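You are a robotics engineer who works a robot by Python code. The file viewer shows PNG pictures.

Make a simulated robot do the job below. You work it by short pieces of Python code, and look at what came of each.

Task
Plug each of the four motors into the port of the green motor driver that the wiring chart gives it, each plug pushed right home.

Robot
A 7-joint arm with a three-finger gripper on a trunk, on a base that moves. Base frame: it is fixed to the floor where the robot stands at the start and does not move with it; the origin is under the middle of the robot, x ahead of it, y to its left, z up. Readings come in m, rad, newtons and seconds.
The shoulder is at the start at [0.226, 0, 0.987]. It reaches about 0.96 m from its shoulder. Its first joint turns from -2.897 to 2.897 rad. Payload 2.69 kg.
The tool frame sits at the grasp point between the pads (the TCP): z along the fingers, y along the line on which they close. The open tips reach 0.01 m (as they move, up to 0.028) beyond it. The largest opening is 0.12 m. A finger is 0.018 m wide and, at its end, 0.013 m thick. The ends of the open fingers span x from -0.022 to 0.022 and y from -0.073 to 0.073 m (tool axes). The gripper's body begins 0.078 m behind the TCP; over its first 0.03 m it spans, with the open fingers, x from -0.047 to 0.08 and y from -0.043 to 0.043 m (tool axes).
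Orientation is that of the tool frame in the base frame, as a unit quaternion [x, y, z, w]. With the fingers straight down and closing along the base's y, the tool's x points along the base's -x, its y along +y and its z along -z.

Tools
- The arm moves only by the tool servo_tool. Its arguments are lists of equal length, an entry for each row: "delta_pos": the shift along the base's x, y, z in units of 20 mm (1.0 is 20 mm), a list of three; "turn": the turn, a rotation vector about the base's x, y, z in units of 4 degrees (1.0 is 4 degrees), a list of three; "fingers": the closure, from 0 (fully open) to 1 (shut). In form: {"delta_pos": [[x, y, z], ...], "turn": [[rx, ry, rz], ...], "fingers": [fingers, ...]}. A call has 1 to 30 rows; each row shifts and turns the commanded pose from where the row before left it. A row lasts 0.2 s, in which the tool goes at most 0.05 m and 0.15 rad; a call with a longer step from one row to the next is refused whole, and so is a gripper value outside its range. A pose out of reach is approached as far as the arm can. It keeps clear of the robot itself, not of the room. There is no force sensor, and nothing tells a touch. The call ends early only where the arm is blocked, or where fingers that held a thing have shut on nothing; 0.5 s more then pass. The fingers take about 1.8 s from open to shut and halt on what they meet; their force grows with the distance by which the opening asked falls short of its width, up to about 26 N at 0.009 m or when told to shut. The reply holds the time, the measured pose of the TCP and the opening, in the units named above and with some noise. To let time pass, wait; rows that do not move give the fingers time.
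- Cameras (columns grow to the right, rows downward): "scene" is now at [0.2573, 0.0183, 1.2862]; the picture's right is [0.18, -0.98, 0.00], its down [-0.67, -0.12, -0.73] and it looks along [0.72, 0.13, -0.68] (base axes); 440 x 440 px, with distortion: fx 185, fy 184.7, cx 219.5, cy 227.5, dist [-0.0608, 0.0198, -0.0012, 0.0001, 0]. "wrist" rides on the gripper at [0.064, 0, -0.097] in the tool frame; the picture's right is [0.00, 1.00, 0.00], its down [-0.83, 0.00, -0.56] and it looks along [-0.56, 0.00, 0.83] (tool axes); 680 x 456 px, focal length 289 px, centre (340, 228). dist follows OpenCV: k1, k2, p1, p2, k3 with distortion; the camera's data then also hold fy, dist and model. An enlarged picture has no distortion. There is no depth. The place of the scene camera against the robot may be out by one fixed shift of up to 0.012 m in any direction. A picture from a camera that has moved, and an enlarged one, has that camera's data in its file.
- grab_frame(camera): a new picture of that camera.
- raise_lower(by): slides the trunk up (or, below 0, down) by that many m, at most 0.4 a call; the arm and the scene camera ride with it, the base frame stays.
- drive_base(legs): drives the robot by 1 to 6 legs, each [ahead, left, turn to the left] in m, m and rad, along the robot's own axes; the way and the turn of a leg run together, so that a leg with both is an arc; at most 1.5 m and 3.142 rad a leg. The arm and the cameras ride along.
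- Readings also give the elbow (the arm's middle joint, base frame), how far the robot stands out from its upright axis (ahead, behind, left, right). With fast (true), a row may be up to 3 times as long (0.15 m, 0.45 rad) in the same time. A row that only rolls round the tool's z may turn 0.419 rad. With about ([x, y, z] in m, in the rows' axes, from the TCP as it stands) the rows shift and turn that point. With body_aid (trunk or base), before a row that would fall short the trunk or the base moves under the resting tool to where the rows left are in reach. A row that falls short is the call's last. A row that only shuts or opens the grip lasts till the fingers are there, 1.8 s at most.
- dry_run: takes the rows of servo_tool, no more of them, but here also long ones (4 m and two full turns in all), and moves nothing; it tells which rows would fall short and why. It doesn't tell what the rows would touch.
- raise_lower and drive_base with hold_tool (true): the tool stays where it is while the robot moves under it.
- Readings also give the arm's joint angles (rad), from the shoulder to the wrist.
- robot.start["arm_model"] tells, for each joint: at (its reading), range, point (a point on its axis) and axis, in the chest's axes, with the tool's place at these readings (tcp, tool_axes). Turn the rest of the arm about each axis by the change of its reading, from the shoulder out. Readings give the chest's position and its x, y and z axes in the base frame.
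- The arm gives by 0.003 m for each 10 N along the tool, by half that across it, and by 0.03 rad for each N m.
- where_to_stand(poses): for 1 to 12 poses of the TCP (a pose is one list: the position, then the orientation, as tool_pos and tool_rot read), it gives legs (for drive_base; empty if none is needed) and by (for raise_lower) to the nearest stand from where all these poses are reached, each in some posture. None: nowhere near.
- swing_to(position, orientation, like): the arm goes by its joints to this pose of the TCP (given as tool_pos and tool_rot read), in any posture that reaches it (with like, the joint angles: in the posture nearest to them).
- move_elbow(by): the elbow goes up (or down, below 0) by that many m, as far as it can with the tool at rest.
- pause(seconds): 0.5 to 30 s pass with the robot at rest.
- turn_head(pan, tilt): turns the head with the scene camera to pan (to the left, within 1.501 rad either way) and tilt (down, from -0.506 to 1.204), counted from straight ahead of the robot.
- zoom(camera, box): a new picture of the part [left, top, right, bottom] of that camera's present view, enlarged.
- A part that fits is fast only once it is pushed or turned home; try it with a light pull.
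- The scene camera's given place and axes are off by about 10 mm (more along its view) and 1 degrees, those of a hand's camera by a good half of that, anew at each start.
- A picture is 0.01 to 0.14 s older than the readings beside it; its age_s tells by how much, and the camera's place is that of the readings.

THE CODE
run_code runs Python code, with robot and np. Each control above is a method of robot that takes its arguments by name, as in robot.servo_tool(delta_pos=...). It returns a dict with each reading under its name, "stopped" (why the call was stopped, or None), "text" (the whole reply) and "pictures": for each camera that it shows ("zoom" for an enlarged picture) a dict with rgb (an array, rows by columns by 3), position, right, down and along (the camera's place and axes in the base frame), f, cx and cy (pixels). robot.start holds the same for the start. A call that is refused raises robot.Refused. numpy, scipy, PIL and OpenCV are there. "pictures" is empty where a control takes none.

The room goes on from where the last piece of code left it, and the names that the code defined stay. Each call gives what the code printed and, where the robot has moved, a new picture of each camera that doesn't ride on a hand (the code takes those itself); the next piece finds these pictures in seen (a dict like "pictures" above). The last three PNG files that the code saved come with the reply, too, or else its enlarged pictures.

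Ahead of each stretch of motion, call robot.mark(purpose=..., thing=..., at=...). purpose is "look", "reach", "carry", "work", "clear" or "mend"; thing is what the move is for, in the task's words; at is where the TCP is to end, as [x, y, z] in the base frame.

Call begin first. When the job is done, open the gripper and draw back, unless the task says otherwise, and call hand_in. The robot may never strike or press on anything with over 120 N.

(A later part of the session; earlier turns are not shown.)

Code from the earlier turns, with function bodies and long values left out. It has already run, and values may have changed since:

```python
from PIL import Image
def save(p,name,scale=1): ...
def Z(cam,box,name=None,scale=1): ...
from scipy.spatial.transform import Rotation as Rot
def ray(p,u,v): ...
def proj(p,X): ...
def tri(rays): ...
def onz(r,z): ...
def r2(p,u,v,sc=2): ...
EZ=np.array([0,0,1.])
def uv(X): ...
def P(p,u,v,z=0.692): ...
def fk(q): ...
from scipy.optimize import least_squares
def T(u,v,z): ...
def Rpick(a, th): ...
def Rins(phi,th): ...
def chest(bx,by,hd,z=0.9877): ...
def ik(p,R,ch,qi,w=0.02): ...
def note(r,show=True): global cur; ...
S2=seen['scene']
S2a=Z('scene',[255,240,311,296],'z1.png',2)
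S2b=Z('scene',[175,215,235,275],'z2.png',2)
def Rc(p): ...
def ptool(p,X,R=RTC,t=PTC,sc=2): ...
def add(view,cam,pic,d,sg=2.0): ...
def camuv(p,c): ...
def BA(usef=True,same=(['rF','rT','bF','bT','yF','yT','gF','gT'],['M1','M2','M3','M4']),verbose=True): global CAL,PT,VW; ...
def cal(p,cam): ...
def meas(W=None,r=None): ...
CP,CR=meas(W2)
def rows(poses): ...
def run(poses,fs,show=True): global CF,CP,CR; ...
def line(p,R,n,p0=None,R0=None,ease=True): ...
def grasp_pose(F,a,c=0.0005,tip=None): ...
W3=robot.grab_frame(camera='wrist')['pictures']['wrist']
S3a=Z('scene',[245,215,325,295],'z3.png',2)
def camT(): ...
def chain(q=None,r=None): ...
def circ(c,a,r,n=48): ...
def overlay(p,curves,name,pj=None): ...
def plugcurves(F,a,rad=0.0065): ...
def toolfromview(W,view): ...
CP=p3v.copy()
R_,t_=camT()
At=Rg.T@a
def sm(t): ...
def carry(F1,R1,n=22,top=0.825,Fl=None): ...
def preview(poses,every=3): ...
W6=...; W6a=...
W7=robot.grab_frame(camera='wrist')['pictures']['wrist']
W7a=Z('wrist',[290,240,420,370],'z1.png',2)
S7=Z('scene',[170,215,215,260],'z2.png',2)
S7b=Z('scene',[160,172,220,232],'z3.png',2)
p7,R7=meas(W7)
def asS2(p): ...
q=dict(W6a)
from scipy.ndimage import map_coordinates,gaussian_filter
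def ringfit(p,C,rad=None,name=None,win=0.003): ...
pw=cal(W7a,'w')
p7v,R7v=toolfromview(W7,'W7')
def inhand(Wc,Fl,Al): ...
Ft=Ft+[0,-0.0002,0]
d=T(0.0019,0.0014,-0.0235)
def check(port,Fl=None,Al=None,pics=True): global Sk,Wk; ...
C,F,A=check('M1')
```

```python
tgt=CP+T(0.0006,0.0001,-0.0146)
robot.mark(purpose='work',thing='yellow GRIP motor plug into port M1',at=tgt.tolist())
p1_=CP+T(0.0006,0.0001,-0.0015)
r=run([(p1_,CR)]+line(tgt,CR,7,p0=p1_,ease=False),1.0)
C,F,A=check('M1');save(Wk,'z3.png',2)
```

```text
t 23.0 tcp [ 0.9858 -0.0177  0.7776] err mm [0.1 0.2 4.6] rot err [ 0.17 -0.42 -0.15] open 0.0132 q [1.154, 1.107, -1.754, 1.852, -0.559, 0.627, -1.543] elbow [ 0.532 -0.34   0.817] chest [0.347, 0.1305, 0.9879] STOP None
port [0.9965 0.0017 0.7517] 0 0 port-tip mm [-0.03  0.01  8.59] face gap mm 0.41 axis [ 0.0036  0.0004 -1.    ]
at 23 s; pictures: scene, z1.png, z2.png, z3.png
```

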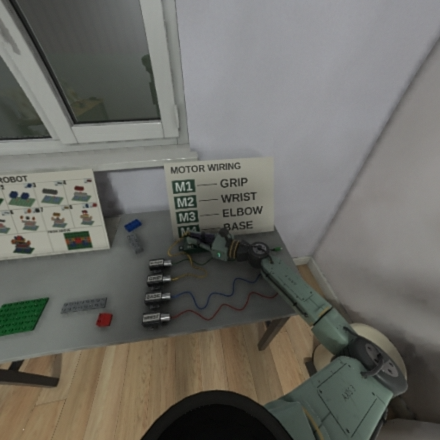

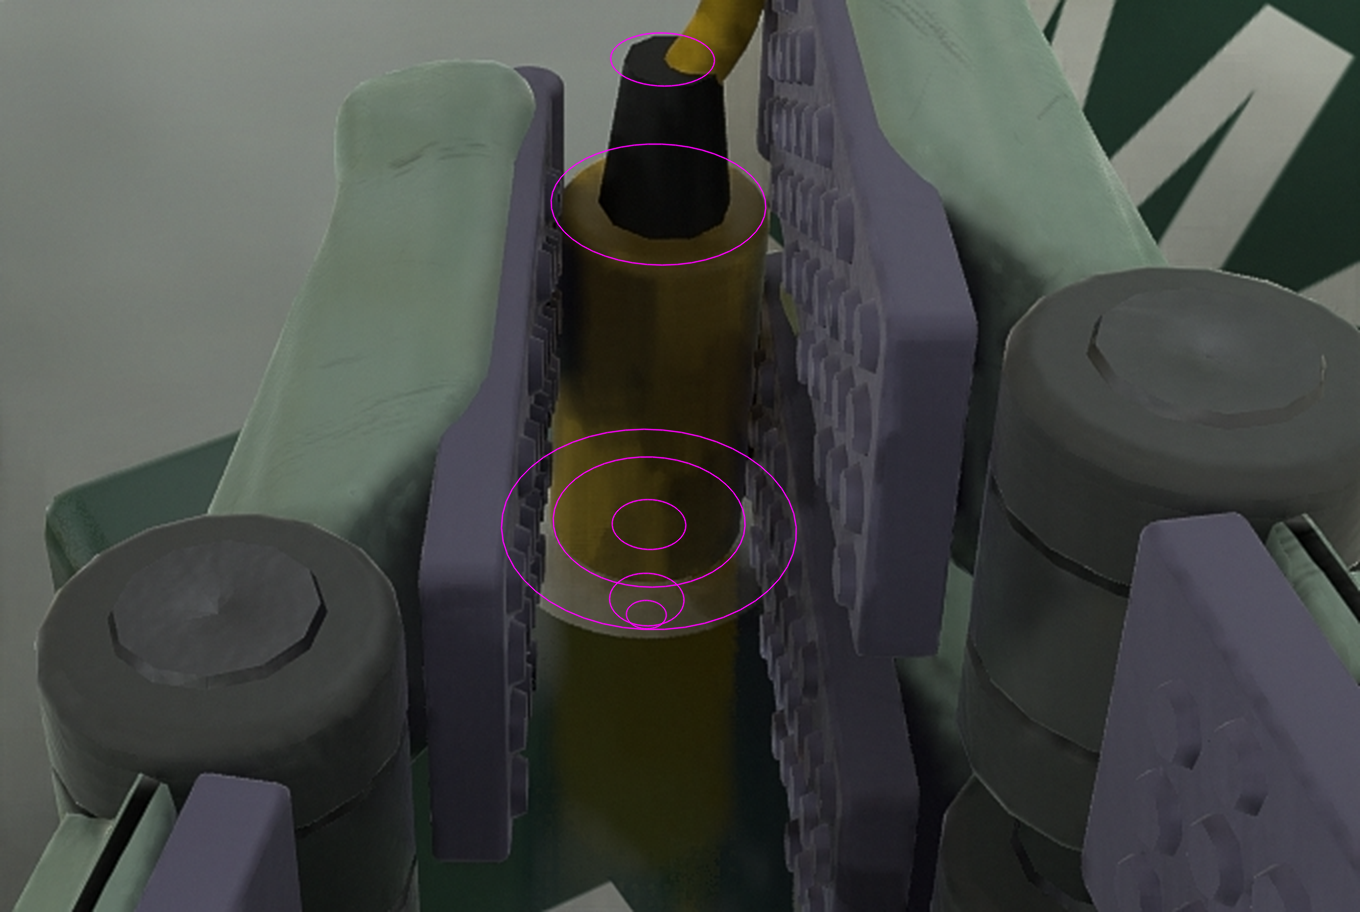

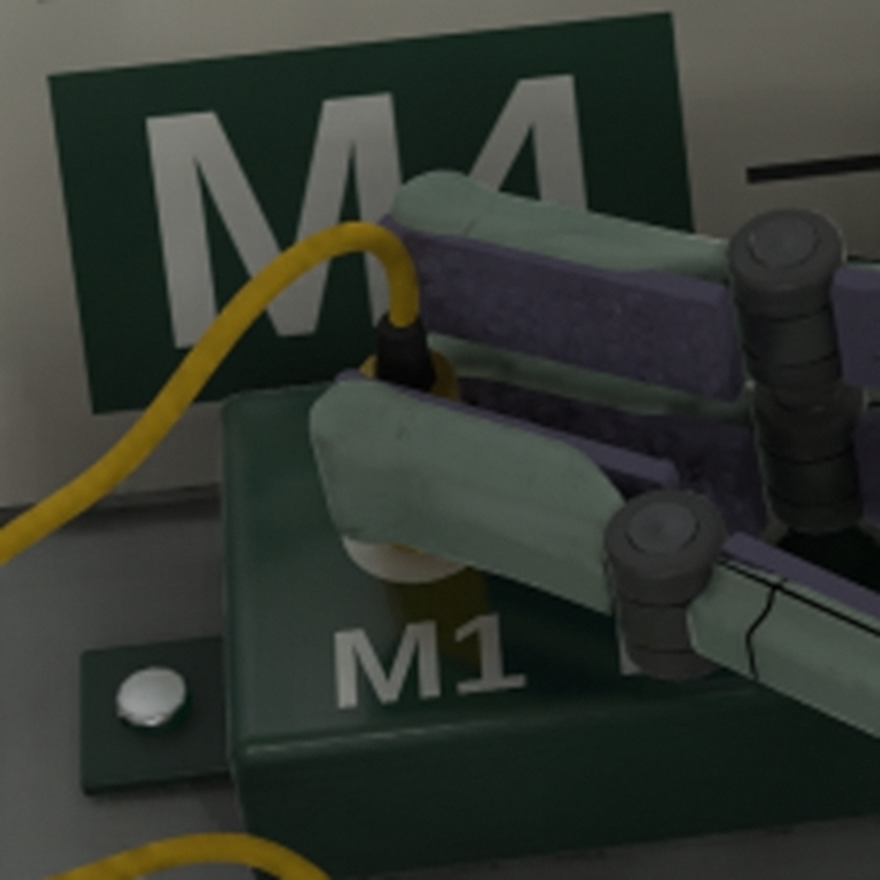

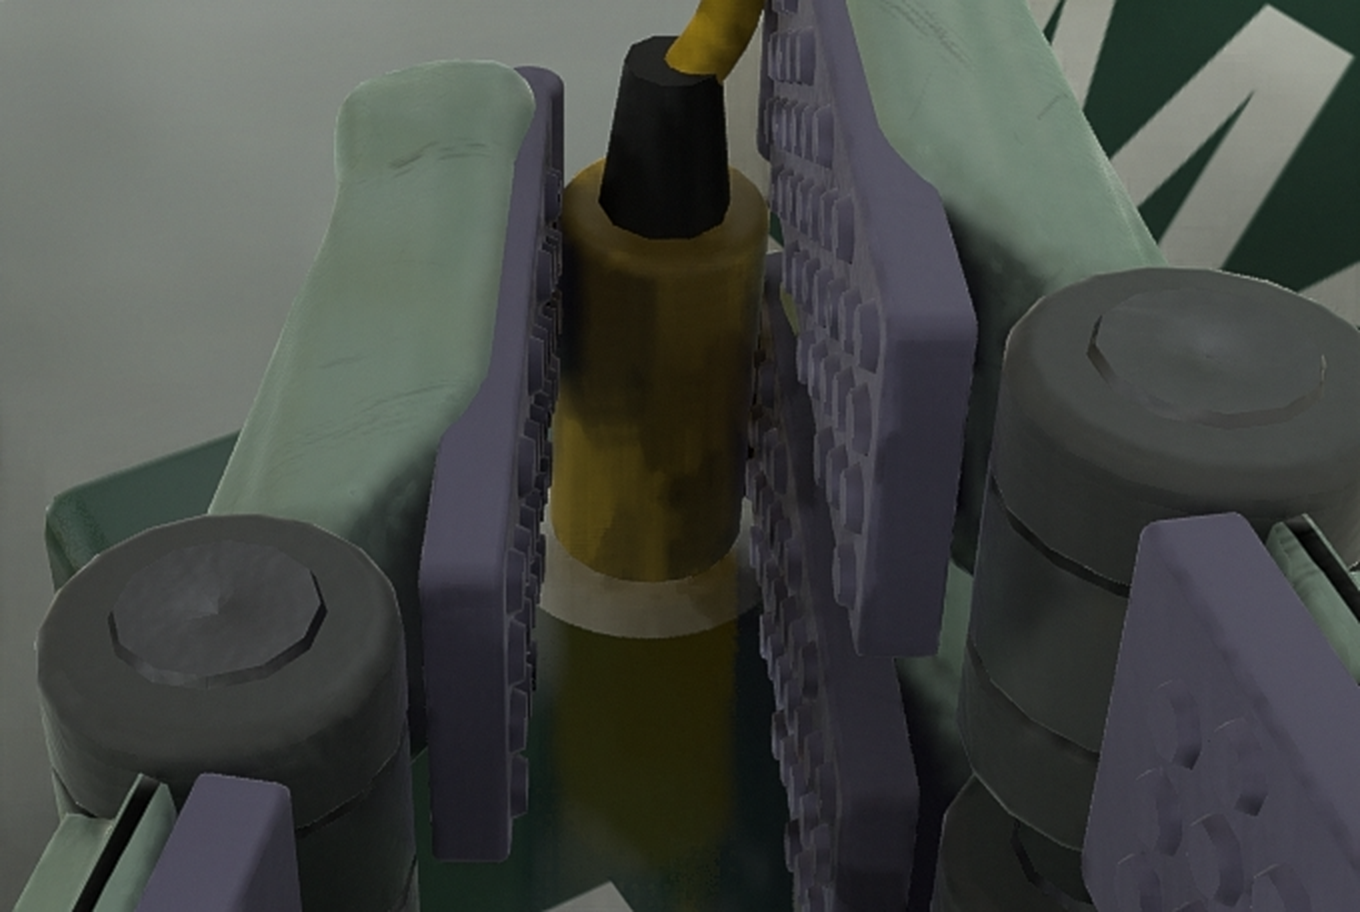

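```python
Sx=Z('scene',[195,210,250,265],'z1.png',2)
def box(p,R,xs,ys,zs):
    cs=[]
    for z in zs: cs.append([p+R@np.array([x,y,z]) for x,y in [(xs[0],ys[0]),(xs[1],ys[0]),(xs[1],ys[1]),(xs[0],ys[1]),(xs[0],ys[0])]])
    for x in xs:
        for y in ys: cs.append([p+R@np.array([x,y,z]) for z in zs])
    return cs
p3v,R3v=toolfromview(W3,'W3')
pc=cal(asS2(S3a),'s');pc['position']=pc['position']+VW['S2'][3:]
overlay(pc,box(p3v,R3v,(-.026,.026),(-.043,.043),(-.078,-.125))+box(p3v,R3v,(-.009,.009),(-.028,-.015),(0,.028))+box(p3v,R3v,(-.047,-.026),(-.015,.015),(-.09,-.12)),'z2.png')
pc2=cal(S2b,'s')
for uv_ in [(137,503),(748,433),(708,264),(128,326)]: print(uv(onz(r2(pc2,*uv_),0.7517)))
pn,Rn=meas(Wk)
for x in [(-.026,.043,-.078),(-.047,.015,-.09),(-.047,.02,-.08),(-.024,.02,-.02),(-.0222,.01,.028)]: print(x,uv(pn+Rn@np.array(x)))
Wf=robot.grab_frame(camera='wrist')['pictures']['wrist'];save(Wf,'z3.png',2)
```

```text
[0.9618 0.0254 0.7517]
[ 0.962  -0.13    0.7517]
[ 1.0232 -0.1299  0.7517]
[1.0231 0.0269 0.7517]
(-0.026, 0.043, -0.078) [ 0.9829 -0.1081  0.7567]
(-0.047, 0.015, -0.09) [ 0.9521 -0.1056  0.7364]
(-0.047, 0.02, -0.08) [ 0.9614 -0.0995  0.7358]
(-0.024, 0.02, -0.02) [ 0.9922 -0.0464  0.7549]
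(-0.0222, 0.01, 0.028) [1.0077 0.0002 0.7536]
at 23 s; pictures: z1.png, z2.png, z3.png
```

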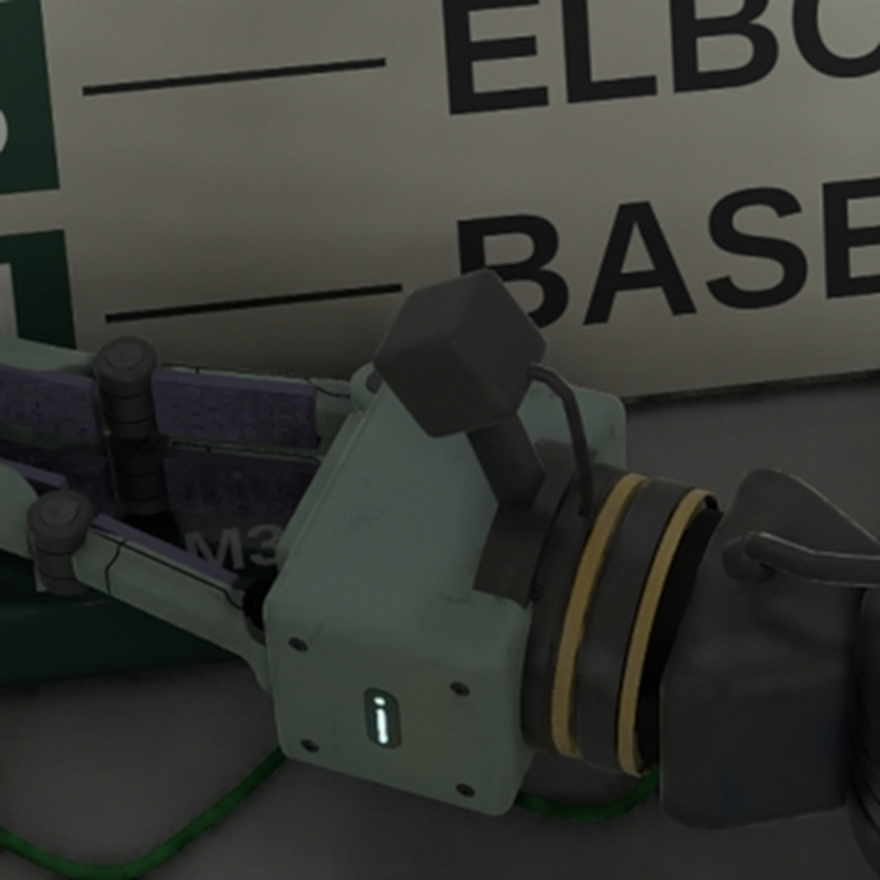

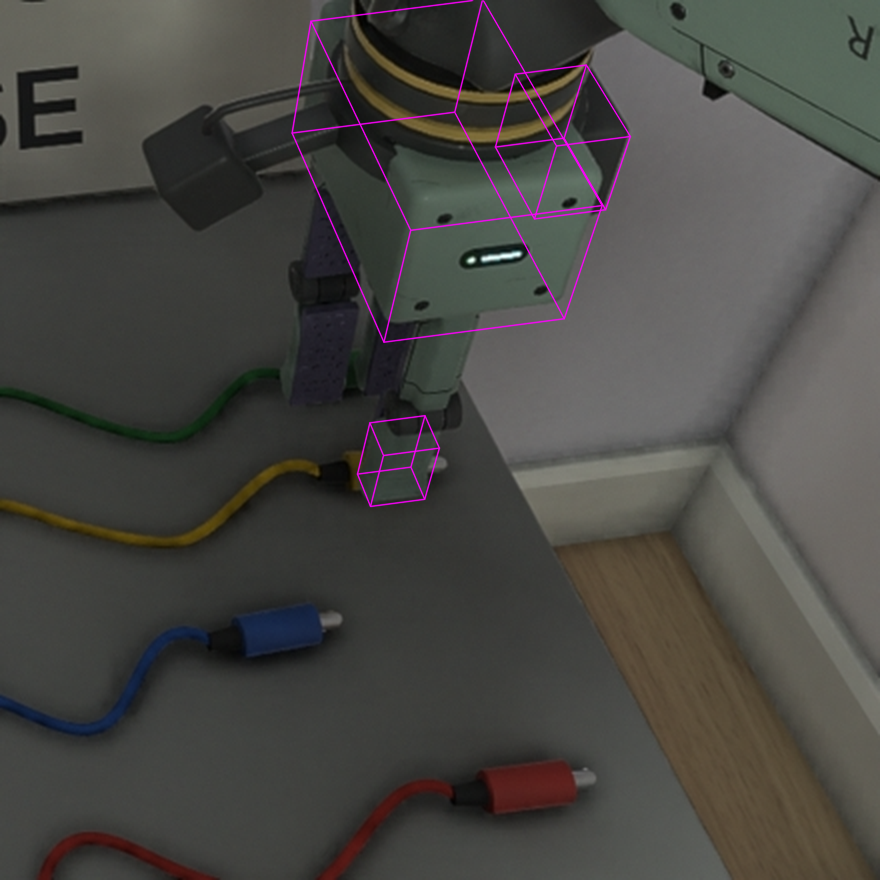

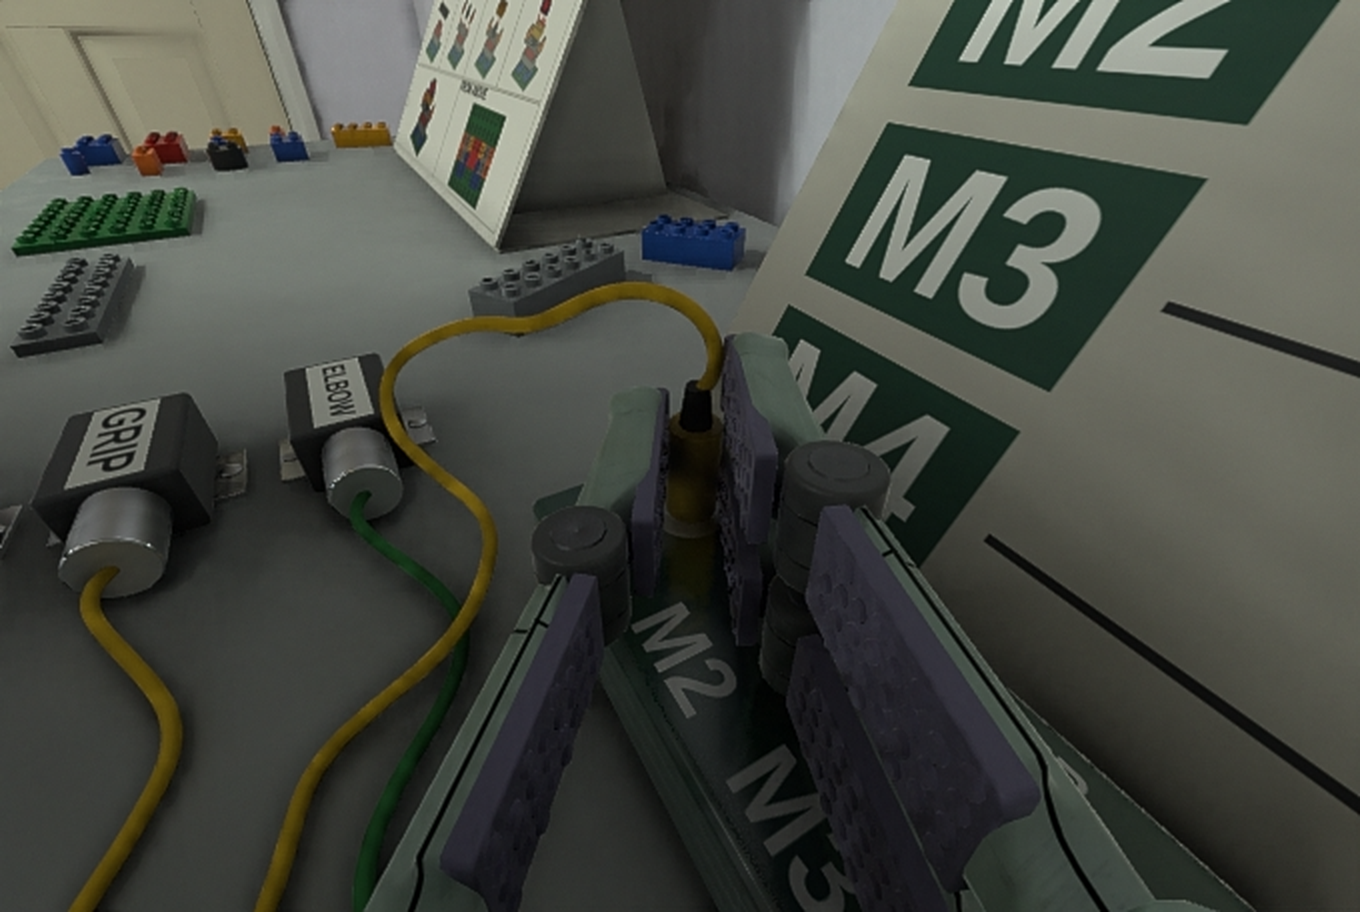

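```python
W8a=Z('wrist',[290,240,420,370],'z1.png',2)
W8b=Z('wrist',[322,240,372,280]);im=np.clip(W8b['rgb'].astype(float)*2.2,0,255).astype(np.uint8);Image.fromarray(im).resize((1360,912),Image.LANCZOS).save('z2.png')
W8c=Z('wrist',[390,30,640,230],'z3.png',2)
```

```text
at 23 s; pictures: z1.png, z2.png, z3.png
```

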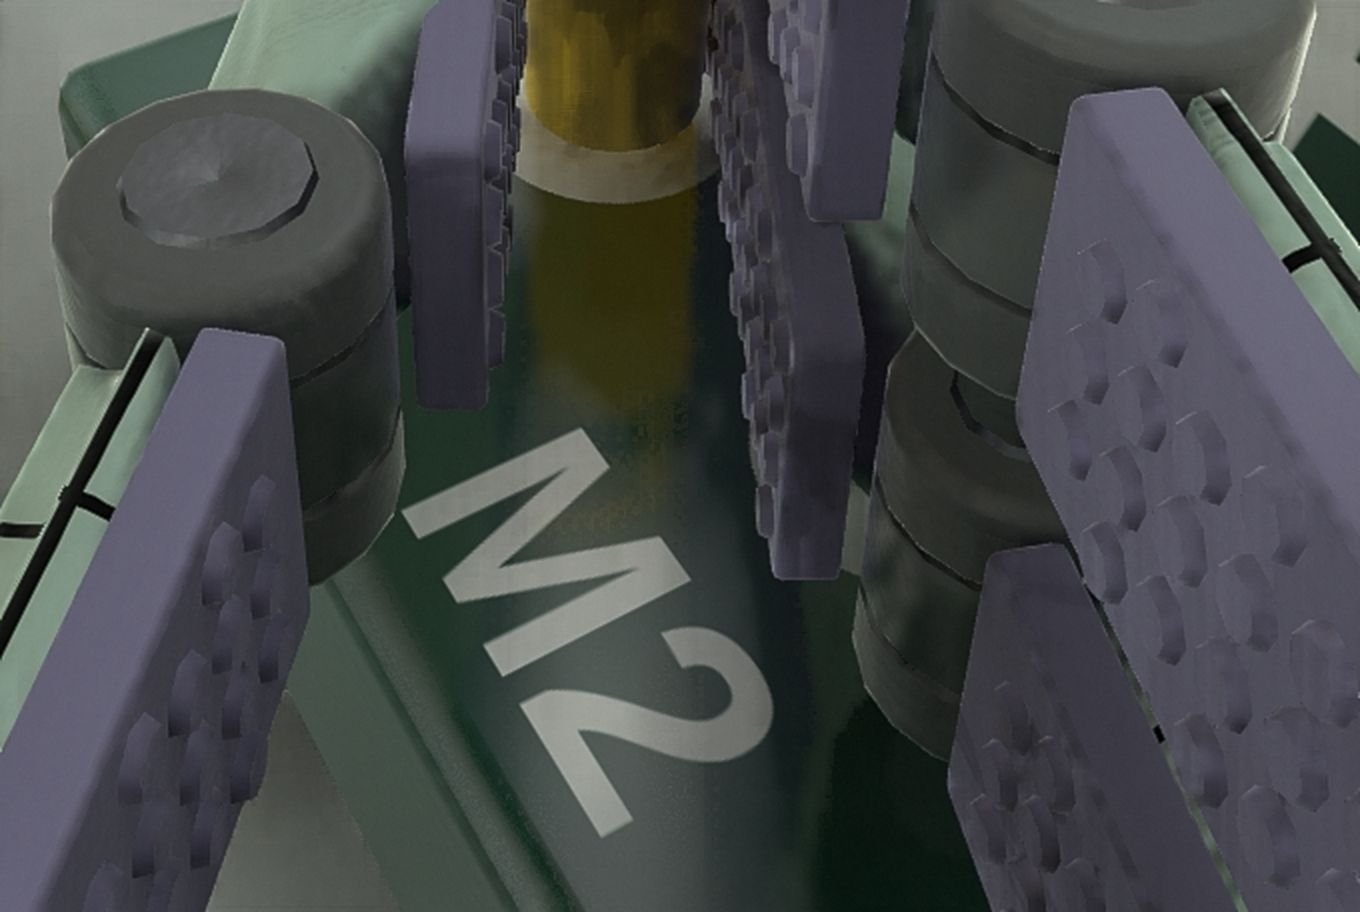

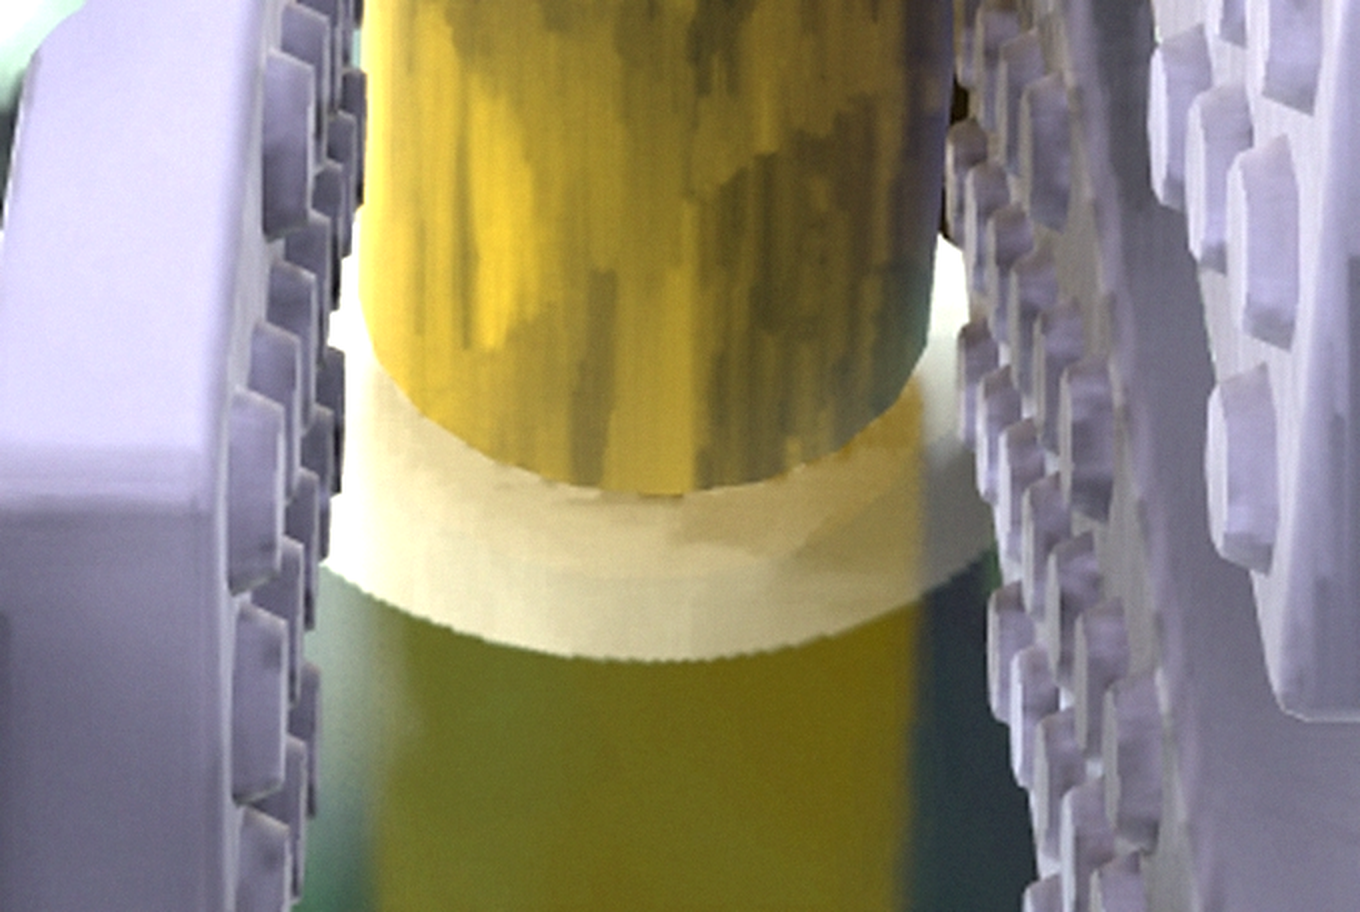

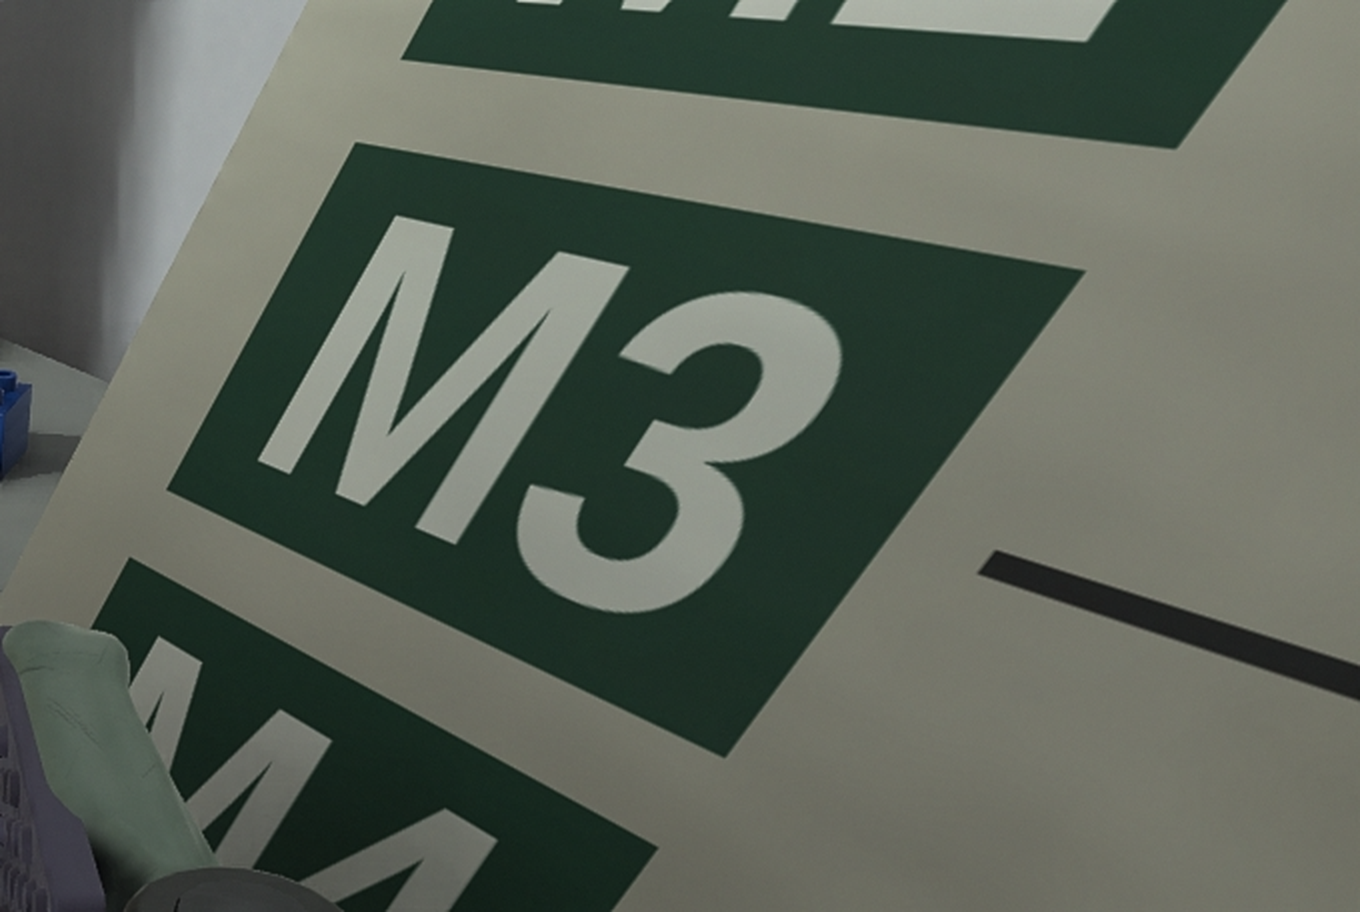

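```python
pw7=cal(W7a,'w');pw7['position']=pw7['position']+VW['W7'][3:]
C7,_,_,_=ringfit(pw7,PT['M1'],0.01)
L3=[onz(ray(pw7,a_/2,b_/2),C7[2]) for a_,b_ in [(441,786),(593,703),(617,742),(662,808),(685,848),(456,811)]]
o8=np.array([(402,512),(583,428),(611,467),(660,536),(691,580),(417,540)])
pw8=cal(W8a,'w');pc8=cal(W8c,'w')
oc=dict(c3=(1176,149),c4=(401,59),c5=(356,142),c6=(1086,271),c7=(725,758),c8=(166,490))
def mv(p,x):
    q=dict(p);R=Rot.from_rotvec(x[3:6]).as_matrix() if len(x)>3 else np.eye(3)
    q['position']=p['position']+x[:3]
    for k in('right','down','along'): q[k]=R@p[k]
    return q
for wc in (0,0.3):
    def f(x):
        q=mv(pw8,x);q2=mv(pc8,x)
        return np.r_[np.ravel([proj(q,X)*2 for X in L3]-o8),max(proj(q,X)[1]*2 for X in circ(C7,EZ,0.01,200))-203.5,x[3:]/0.001,wc*np.ravel([proj(q2,PT[k]+C7-PT['M1'])*2-v for k,v in oc.items()])]
    rr=least_squares(f,np.zeros(6),x_scale=.001);q=mv(pw8,rr.x);F,A=inhand(q,Ft,At)
    print(rr.x,rr.fun.round(1));print('face-port',uv(F-C7)*1000,'finger',uv(inhand(q,np.array([-.0222,.01,.0275]),At)[0]-C7)*1000)
```

```text
[ 0.0004 -0.0002  0.0007 -0.0001 -0.0001  0.0004] [-1.1  1.1 -1.5 -0.9 -1.3  0.6  3.   0.6 -0.5 -1.2  1.3 -0.6  0.4 -0.1 -0.1  0.4 -0.   0.   0.   0.   0.   0.  -0.   0.   0.   0.   0.   0. ]
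face-port [ 0.1779 -0.4101  1.5102] finger [10.1014 -3.625   3.2041]
[ 0.0005  0.      0.0004 -0.0003  0.0011 -0.0006] [-1.6  1.4 -1.6 -1.1 -1.3  0.4  3.2  0.6 -0.2 -1.1  0.8 -0.3 -0.6 -0.3  1.1 -0.6  0.5 -0.7  0.3  0.3  0.9  2.2 -0.4  1.9  1.3 -0.1  0.9  0.8]
face-port [ 0.3263 -0.245   1.1934] finger [10.2483 -3.4708  2.8753]
at 23 s; pictures: none, as the robot has not moved
```

```python
r=run(line(CP-0.002*EZ,CR,3,ease=False),1.0)
W9a=Z('wrist',[290,240,420,370],'z1.png',2)
def base_pic(name='z2.png'):
    p=Z('wrist',[322,240,372,280]);im=np.clip(p['rgb'].astype(float)*2.2,0,255).astype(np.uint8);Image.fromarray(im).resize((1360,912),Image.LANCZOS).save(name);return p
W9b=base_pic()
```

```text
t 23.6 tcp [ 0.9865 -0.0177  0.7754] err mm [0.9 0.2 4.4] rot err [ 0.26 -0.4  -0.14] open 0.0132 q [1.154, 1.103, -1.756, 1.848, -0.559, 0.628, -1.546] elbow [ 0.524 -0.336  0.819] chest [0.3471, 0.1306, 0.9877] STOP None
at 24 s; pictures: scene, z1.png, z2.png
```

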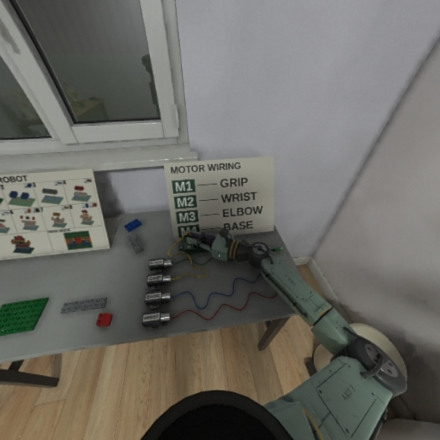

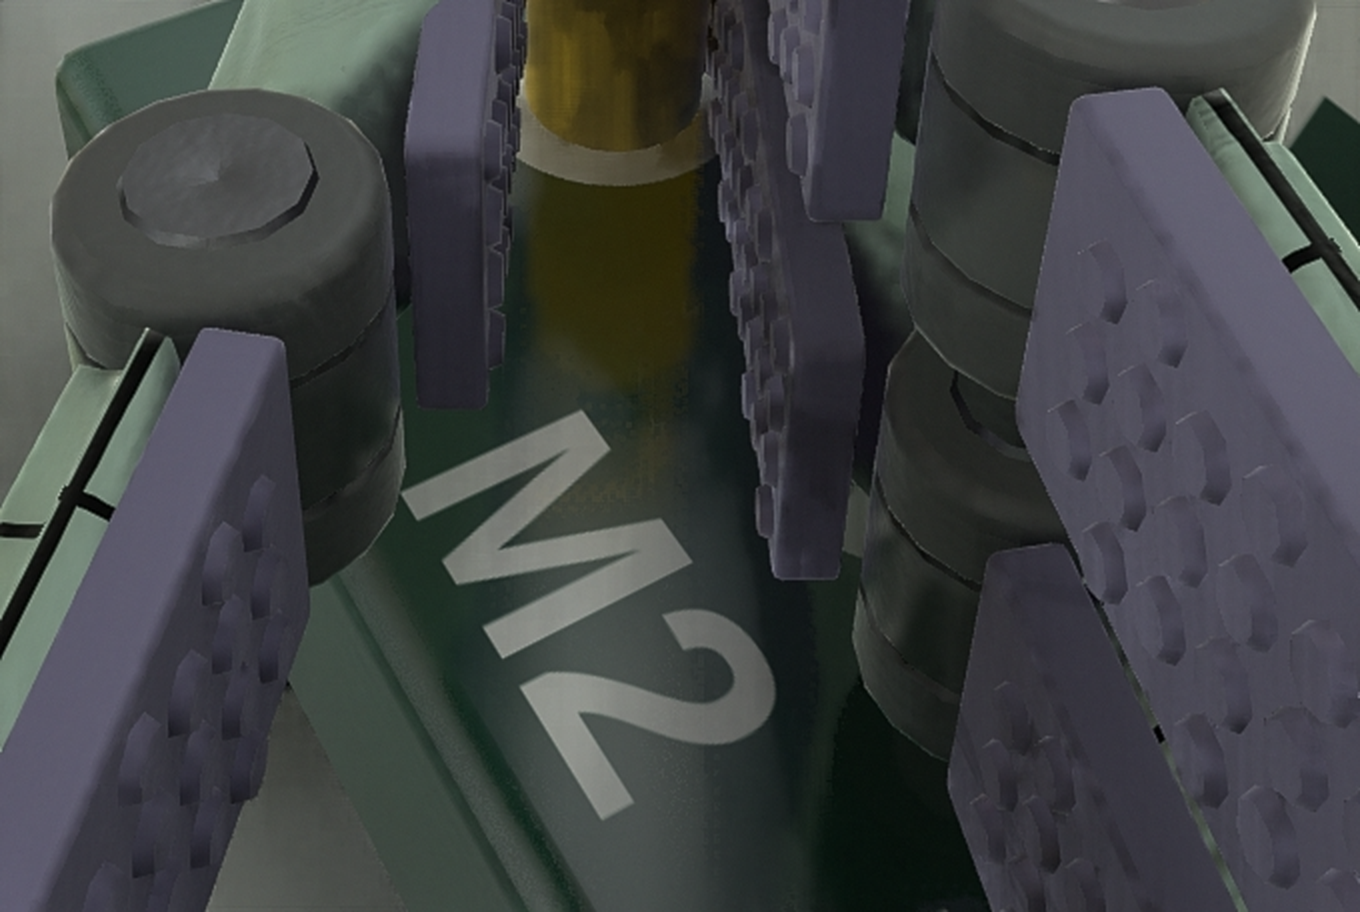

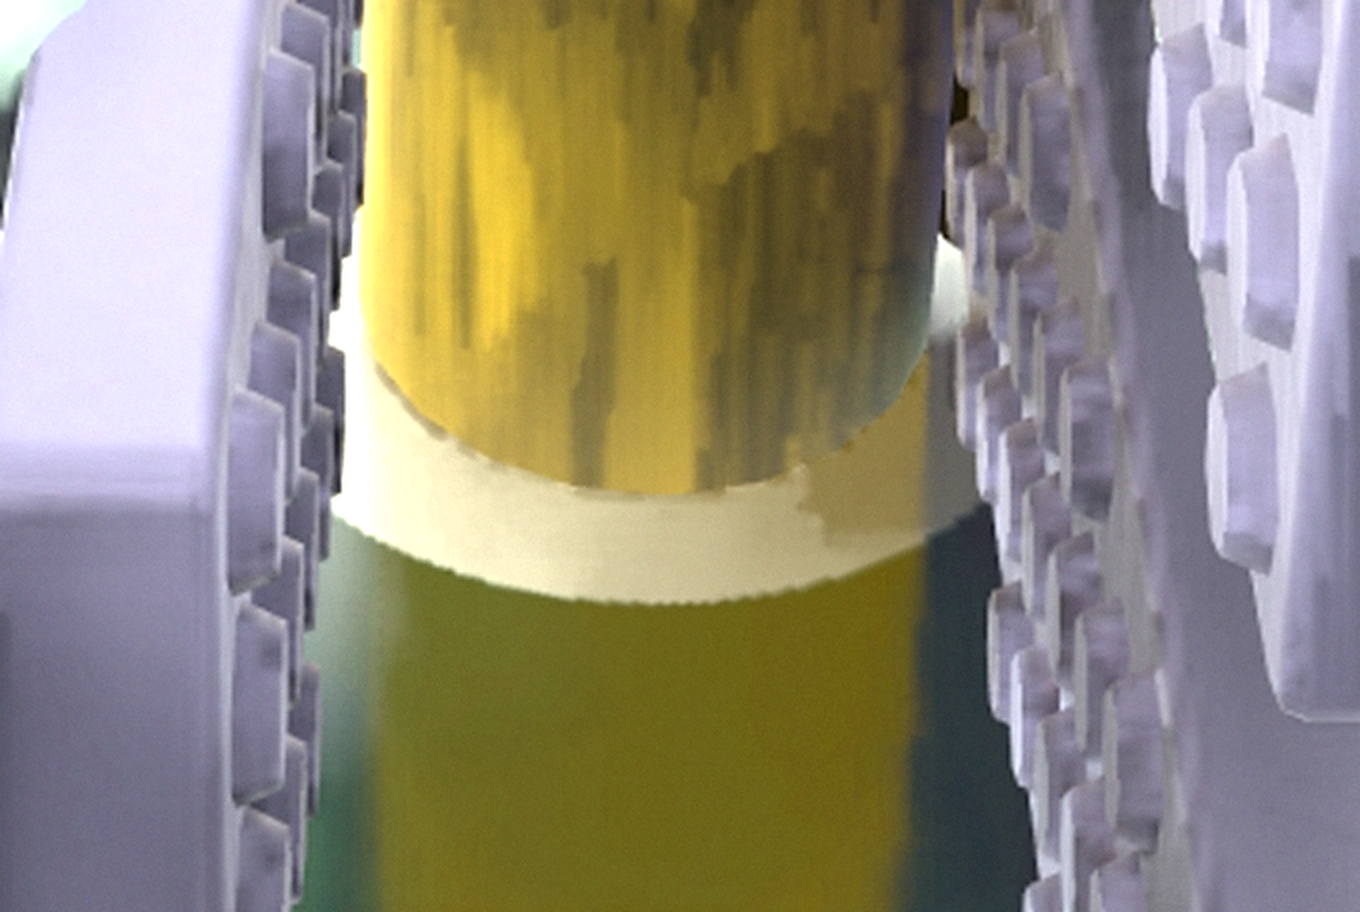

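```python
def band(p):
    g=p['rgb'][:,322:338].astype(float).mean(1);b=gaussian_filter(g[:,2],1.0);d=np.gradient(b)
    i=180+int(np.argmax(d[180:275]));j=i+10+int(np.argmin(d[i+10:]))
    return i*2,j*2,(j-i)*2
r=run(line(CP-0.001*EZ,CR,2,ease=False),1.0)
W10b=base_pic()
print(band(W8b),band(W9b),band(W10b))
```

```text
t 24.1 tcp [ 0.9863 -0.0176  0.7754] err mm [0.7 0.3 5.4] rot err [ 0.31 -0.49 -0.11] open 0.0132 q [1.154, 1.101, -1.756, 1.848, -0.559, 0.628, -1.548] elbow [ 0.525 -0.338  0.818] chest [0.3469, 0.1304, 0.9878] STOP None
(500, 660, 160) (494, 604, 110) (492, 600, 108)
at 24 s; pictures: scene, z2.png
```

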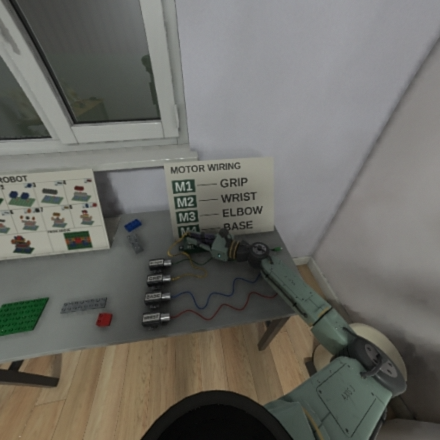

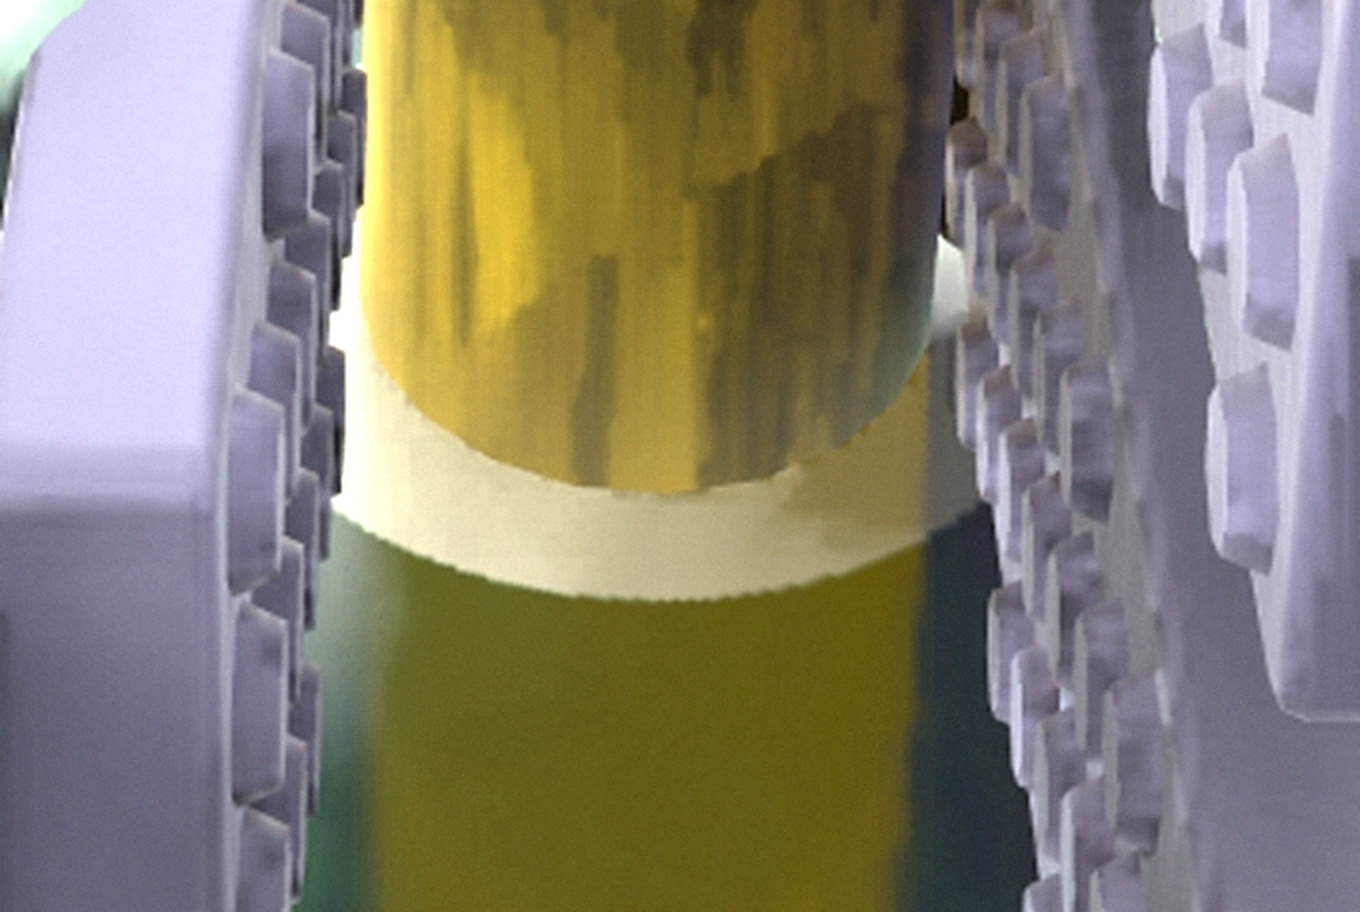

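```python
r=run(line(CP+0.0051*EZ,CR,3,ease=False),1.0)
W11b=base_pic()
print(band(W11b))
```

```text
t 25.0 tcp [ 0.9865 -0.0173  0.7756] err mm [0.9 0.6 0.5] rot err [-0.14 -0.09 -0.18] open 0.0132 q [1.152, 1.114, -1.758, 1.854, -0.562, 0.621, -1.536] elbow [ 0.529 -0.34   0.823] chest [0.3474, 0.1306, 0.9875] STOP None
(494, 604, 110)
at 25 s; pictures: scene, z2.png
```

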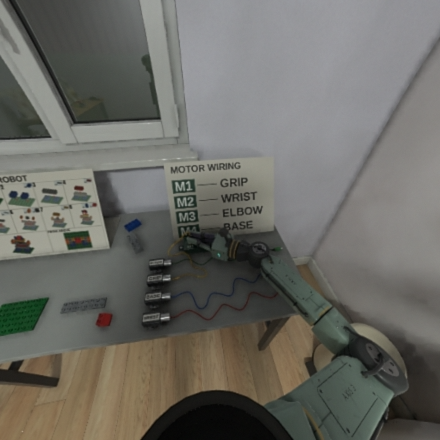

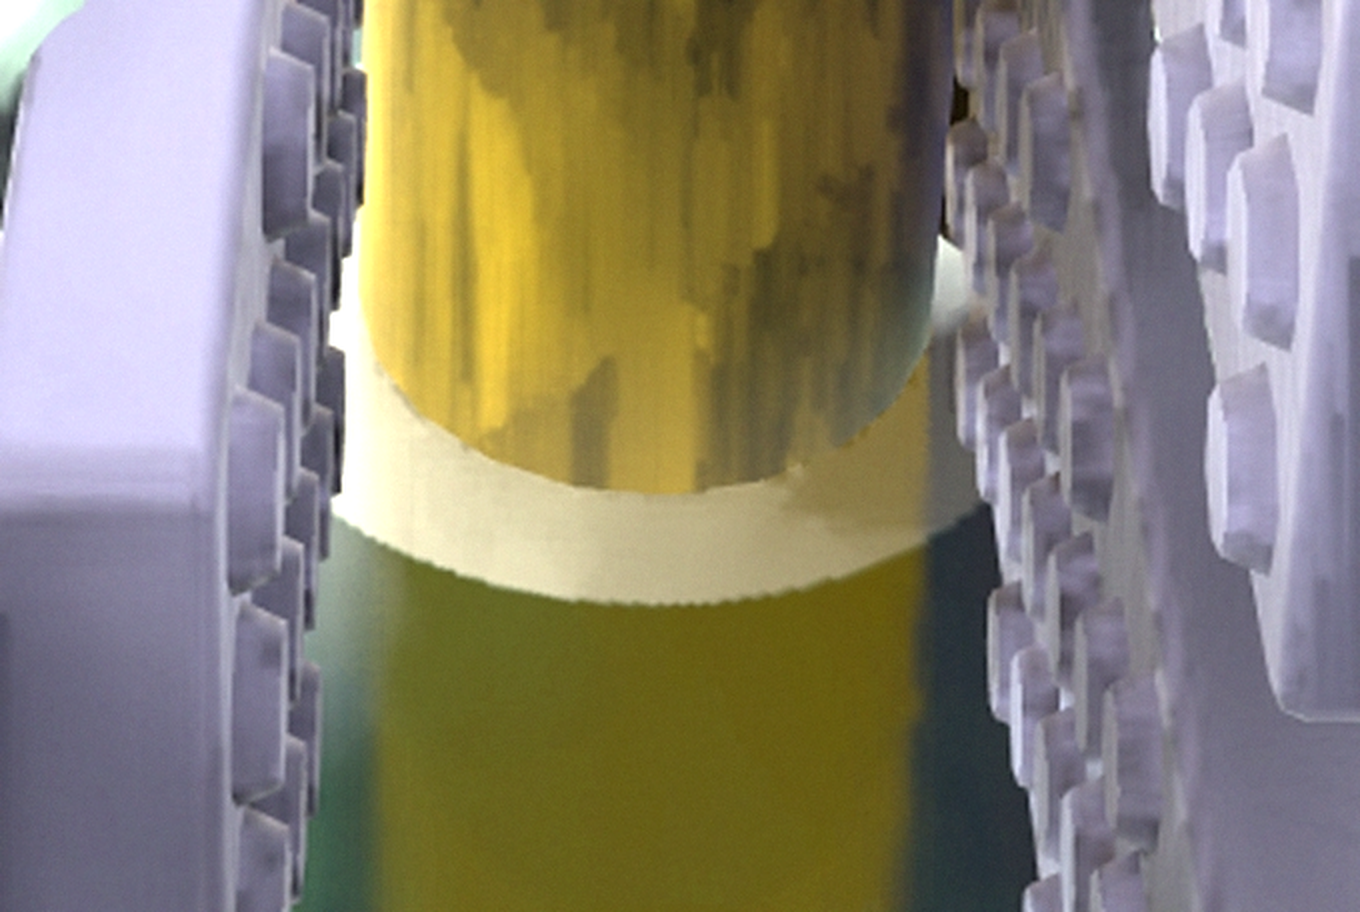

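```python
from scipy.interpolate import BSpline
ZOFF=np.array([0,0,-0.0013])  # fingers are modelled with the first camera fit
def bez(P_,t):
    P_=np.array(P_)
    while len(P_)>1: P_=P_[:-1]*(1-t)+P_[1:]*t
    return P_[0]
def leave(pre,Rg,n=20):
    h=CR[:,2]*[1,1,0];h/=np.linalg.norm(h)
    ctrl=[CP,CP-0.05*h+0.025*EZ,CP-0.10*h+0.10*EZ,pre+0.09*EZ,pre]
    rv=Rot.from_matrix(Rg@CR.T).as_rotvec()
    return [(bez(ctrl,0.3*i/n+0.7*sm(i/n)),Rot.from_rotvec(rv*sm((i/n-0.1)/0.87)).as_matrix()@CR) for i in range(1,n+1)]
def plan_grasp(k):
    a=PT[k+'F']-PT[k+'T'];a[2]=0;a/=np.linalg.norm(a)
    pg,Rg=grasp_pose(PT[k+'F']+ZOFF,a,c=0.0005);return pg,Rg,a
pg,Rg,a=plan_grasp('r')
path=leave(pg+0.018*EZ,Rg,21)
if preview(path).startswith('every'):
    robot.mark(purpose='clear',thing='yellow GRIP motor plug',at=CP.tolist())
    run([(CP,CR)],0.78)
    robot.mark(purpose='reach',thing='red WRIST motor plug',at=pg.tolist())
    run(path,0.78)
    Wp=Z('wrist',[280,150,420,270]);pw=cal(Wp,'w')
    overlay(pw,plugcurves(PT['rF'],a),'z1.png')
    Z('scene',[140,200,310,340],'z2.png',2);Z('scene',[174,222,208,256],'z3.png',2)
```

```text
0 [ 0.984 -0.021  0.777] [ 1.16  1.11 -1.76  1.85 -0.56  0.63 -1.54] 0.0 elb [ 0.52 -0.34  0.82] wr [ 0.866 -0.224  0.794]
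3 [ 0.972 -0.04   0.791] [ 1.2   1.19 -1.75  1.88 -0.55  0.66 -1.5 ] 0.0 elb [ 0.51 -0.35  0.85] wr [ 0.857 -0.244  0.818]
6 [ 0.948 -0.078  0.815] [ 1.23  1.44 -1.73  1.93 -0.58  0.74 -1.39] 0.0 elb [ 0.5  -0.38  0.94] wr [ 0.848 -0.275  0.895]
9 [ 0.903 -0.139  0.837] [ 1.3   1.74 -1.69  1.96 -0.64  0.92 -1.33] 0.0 elb [ 0.48 -0.38  1.04] wr [ 0.83  -0.305  0.987]
12 [ 0.843 -0.216  0.839] [ 1.39  1.97 -1.68  1.99 -0.77  1.08 -1.37] 0.0 elb [ 0.45 -0.36  1.12] wr [ 0.802 -0.32   1.046]
15 [ 0.793 -0.278  0.816] [ 1.44  2.12 -1.75  2.06 -0.98  1.1  -1.4 ] 0.0 elb [ 0.44 -0.33  1.17] wr [ 0.778 -0.313  1.048]
18 [ 0.772 -0.305  0.783] [ 1.4   2.16 -1.84  2.14 -1.21  1.07 -1.31] 0.0 elb [ 0.45 -0.33  1.18] wr [ 0.77  -0.294  1.018]
20 [ 0.77  -0.307  0.767] [ 1.38  2.16 -1.89  2.15 -1.26  1.05 -1.28] 0.0 elb [ 0.46 -0.33  1.18] wr [ 0.77  -0.291  1.002]
max 0.032907990578227804 0.13375370440376286
every row is in reach
t 25.8 tcp [ 0.9864 -0.017   0.7758] err mm [0.8 0.9 0.7] rot err [-0.21  0.05 -0.1 ] open 0.027 q [1.152, 1.115, -1.758, 1.855, -0.562, 0.621, -1.534] elbow [ 0.529 -0.339  0.824] chest [0.3475, 0.1307, 0.9876] STOP None
t 30.4 tcp [ 0.7714 -0.3074  0.7686] err mm [1.8 0.  1.4] rot err [0.23 0.26 0.06] open 0.027 q [1.443, 1.881, -1.702, 2.142, -1.436, 1.325, -1.213] elbow [ 0.429 -0.367  1.095] chest [0.348, 0.1303, 0.9887] STOP None
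at 30 s; pictures: scene, z1.png, z2.png, z3.png
```

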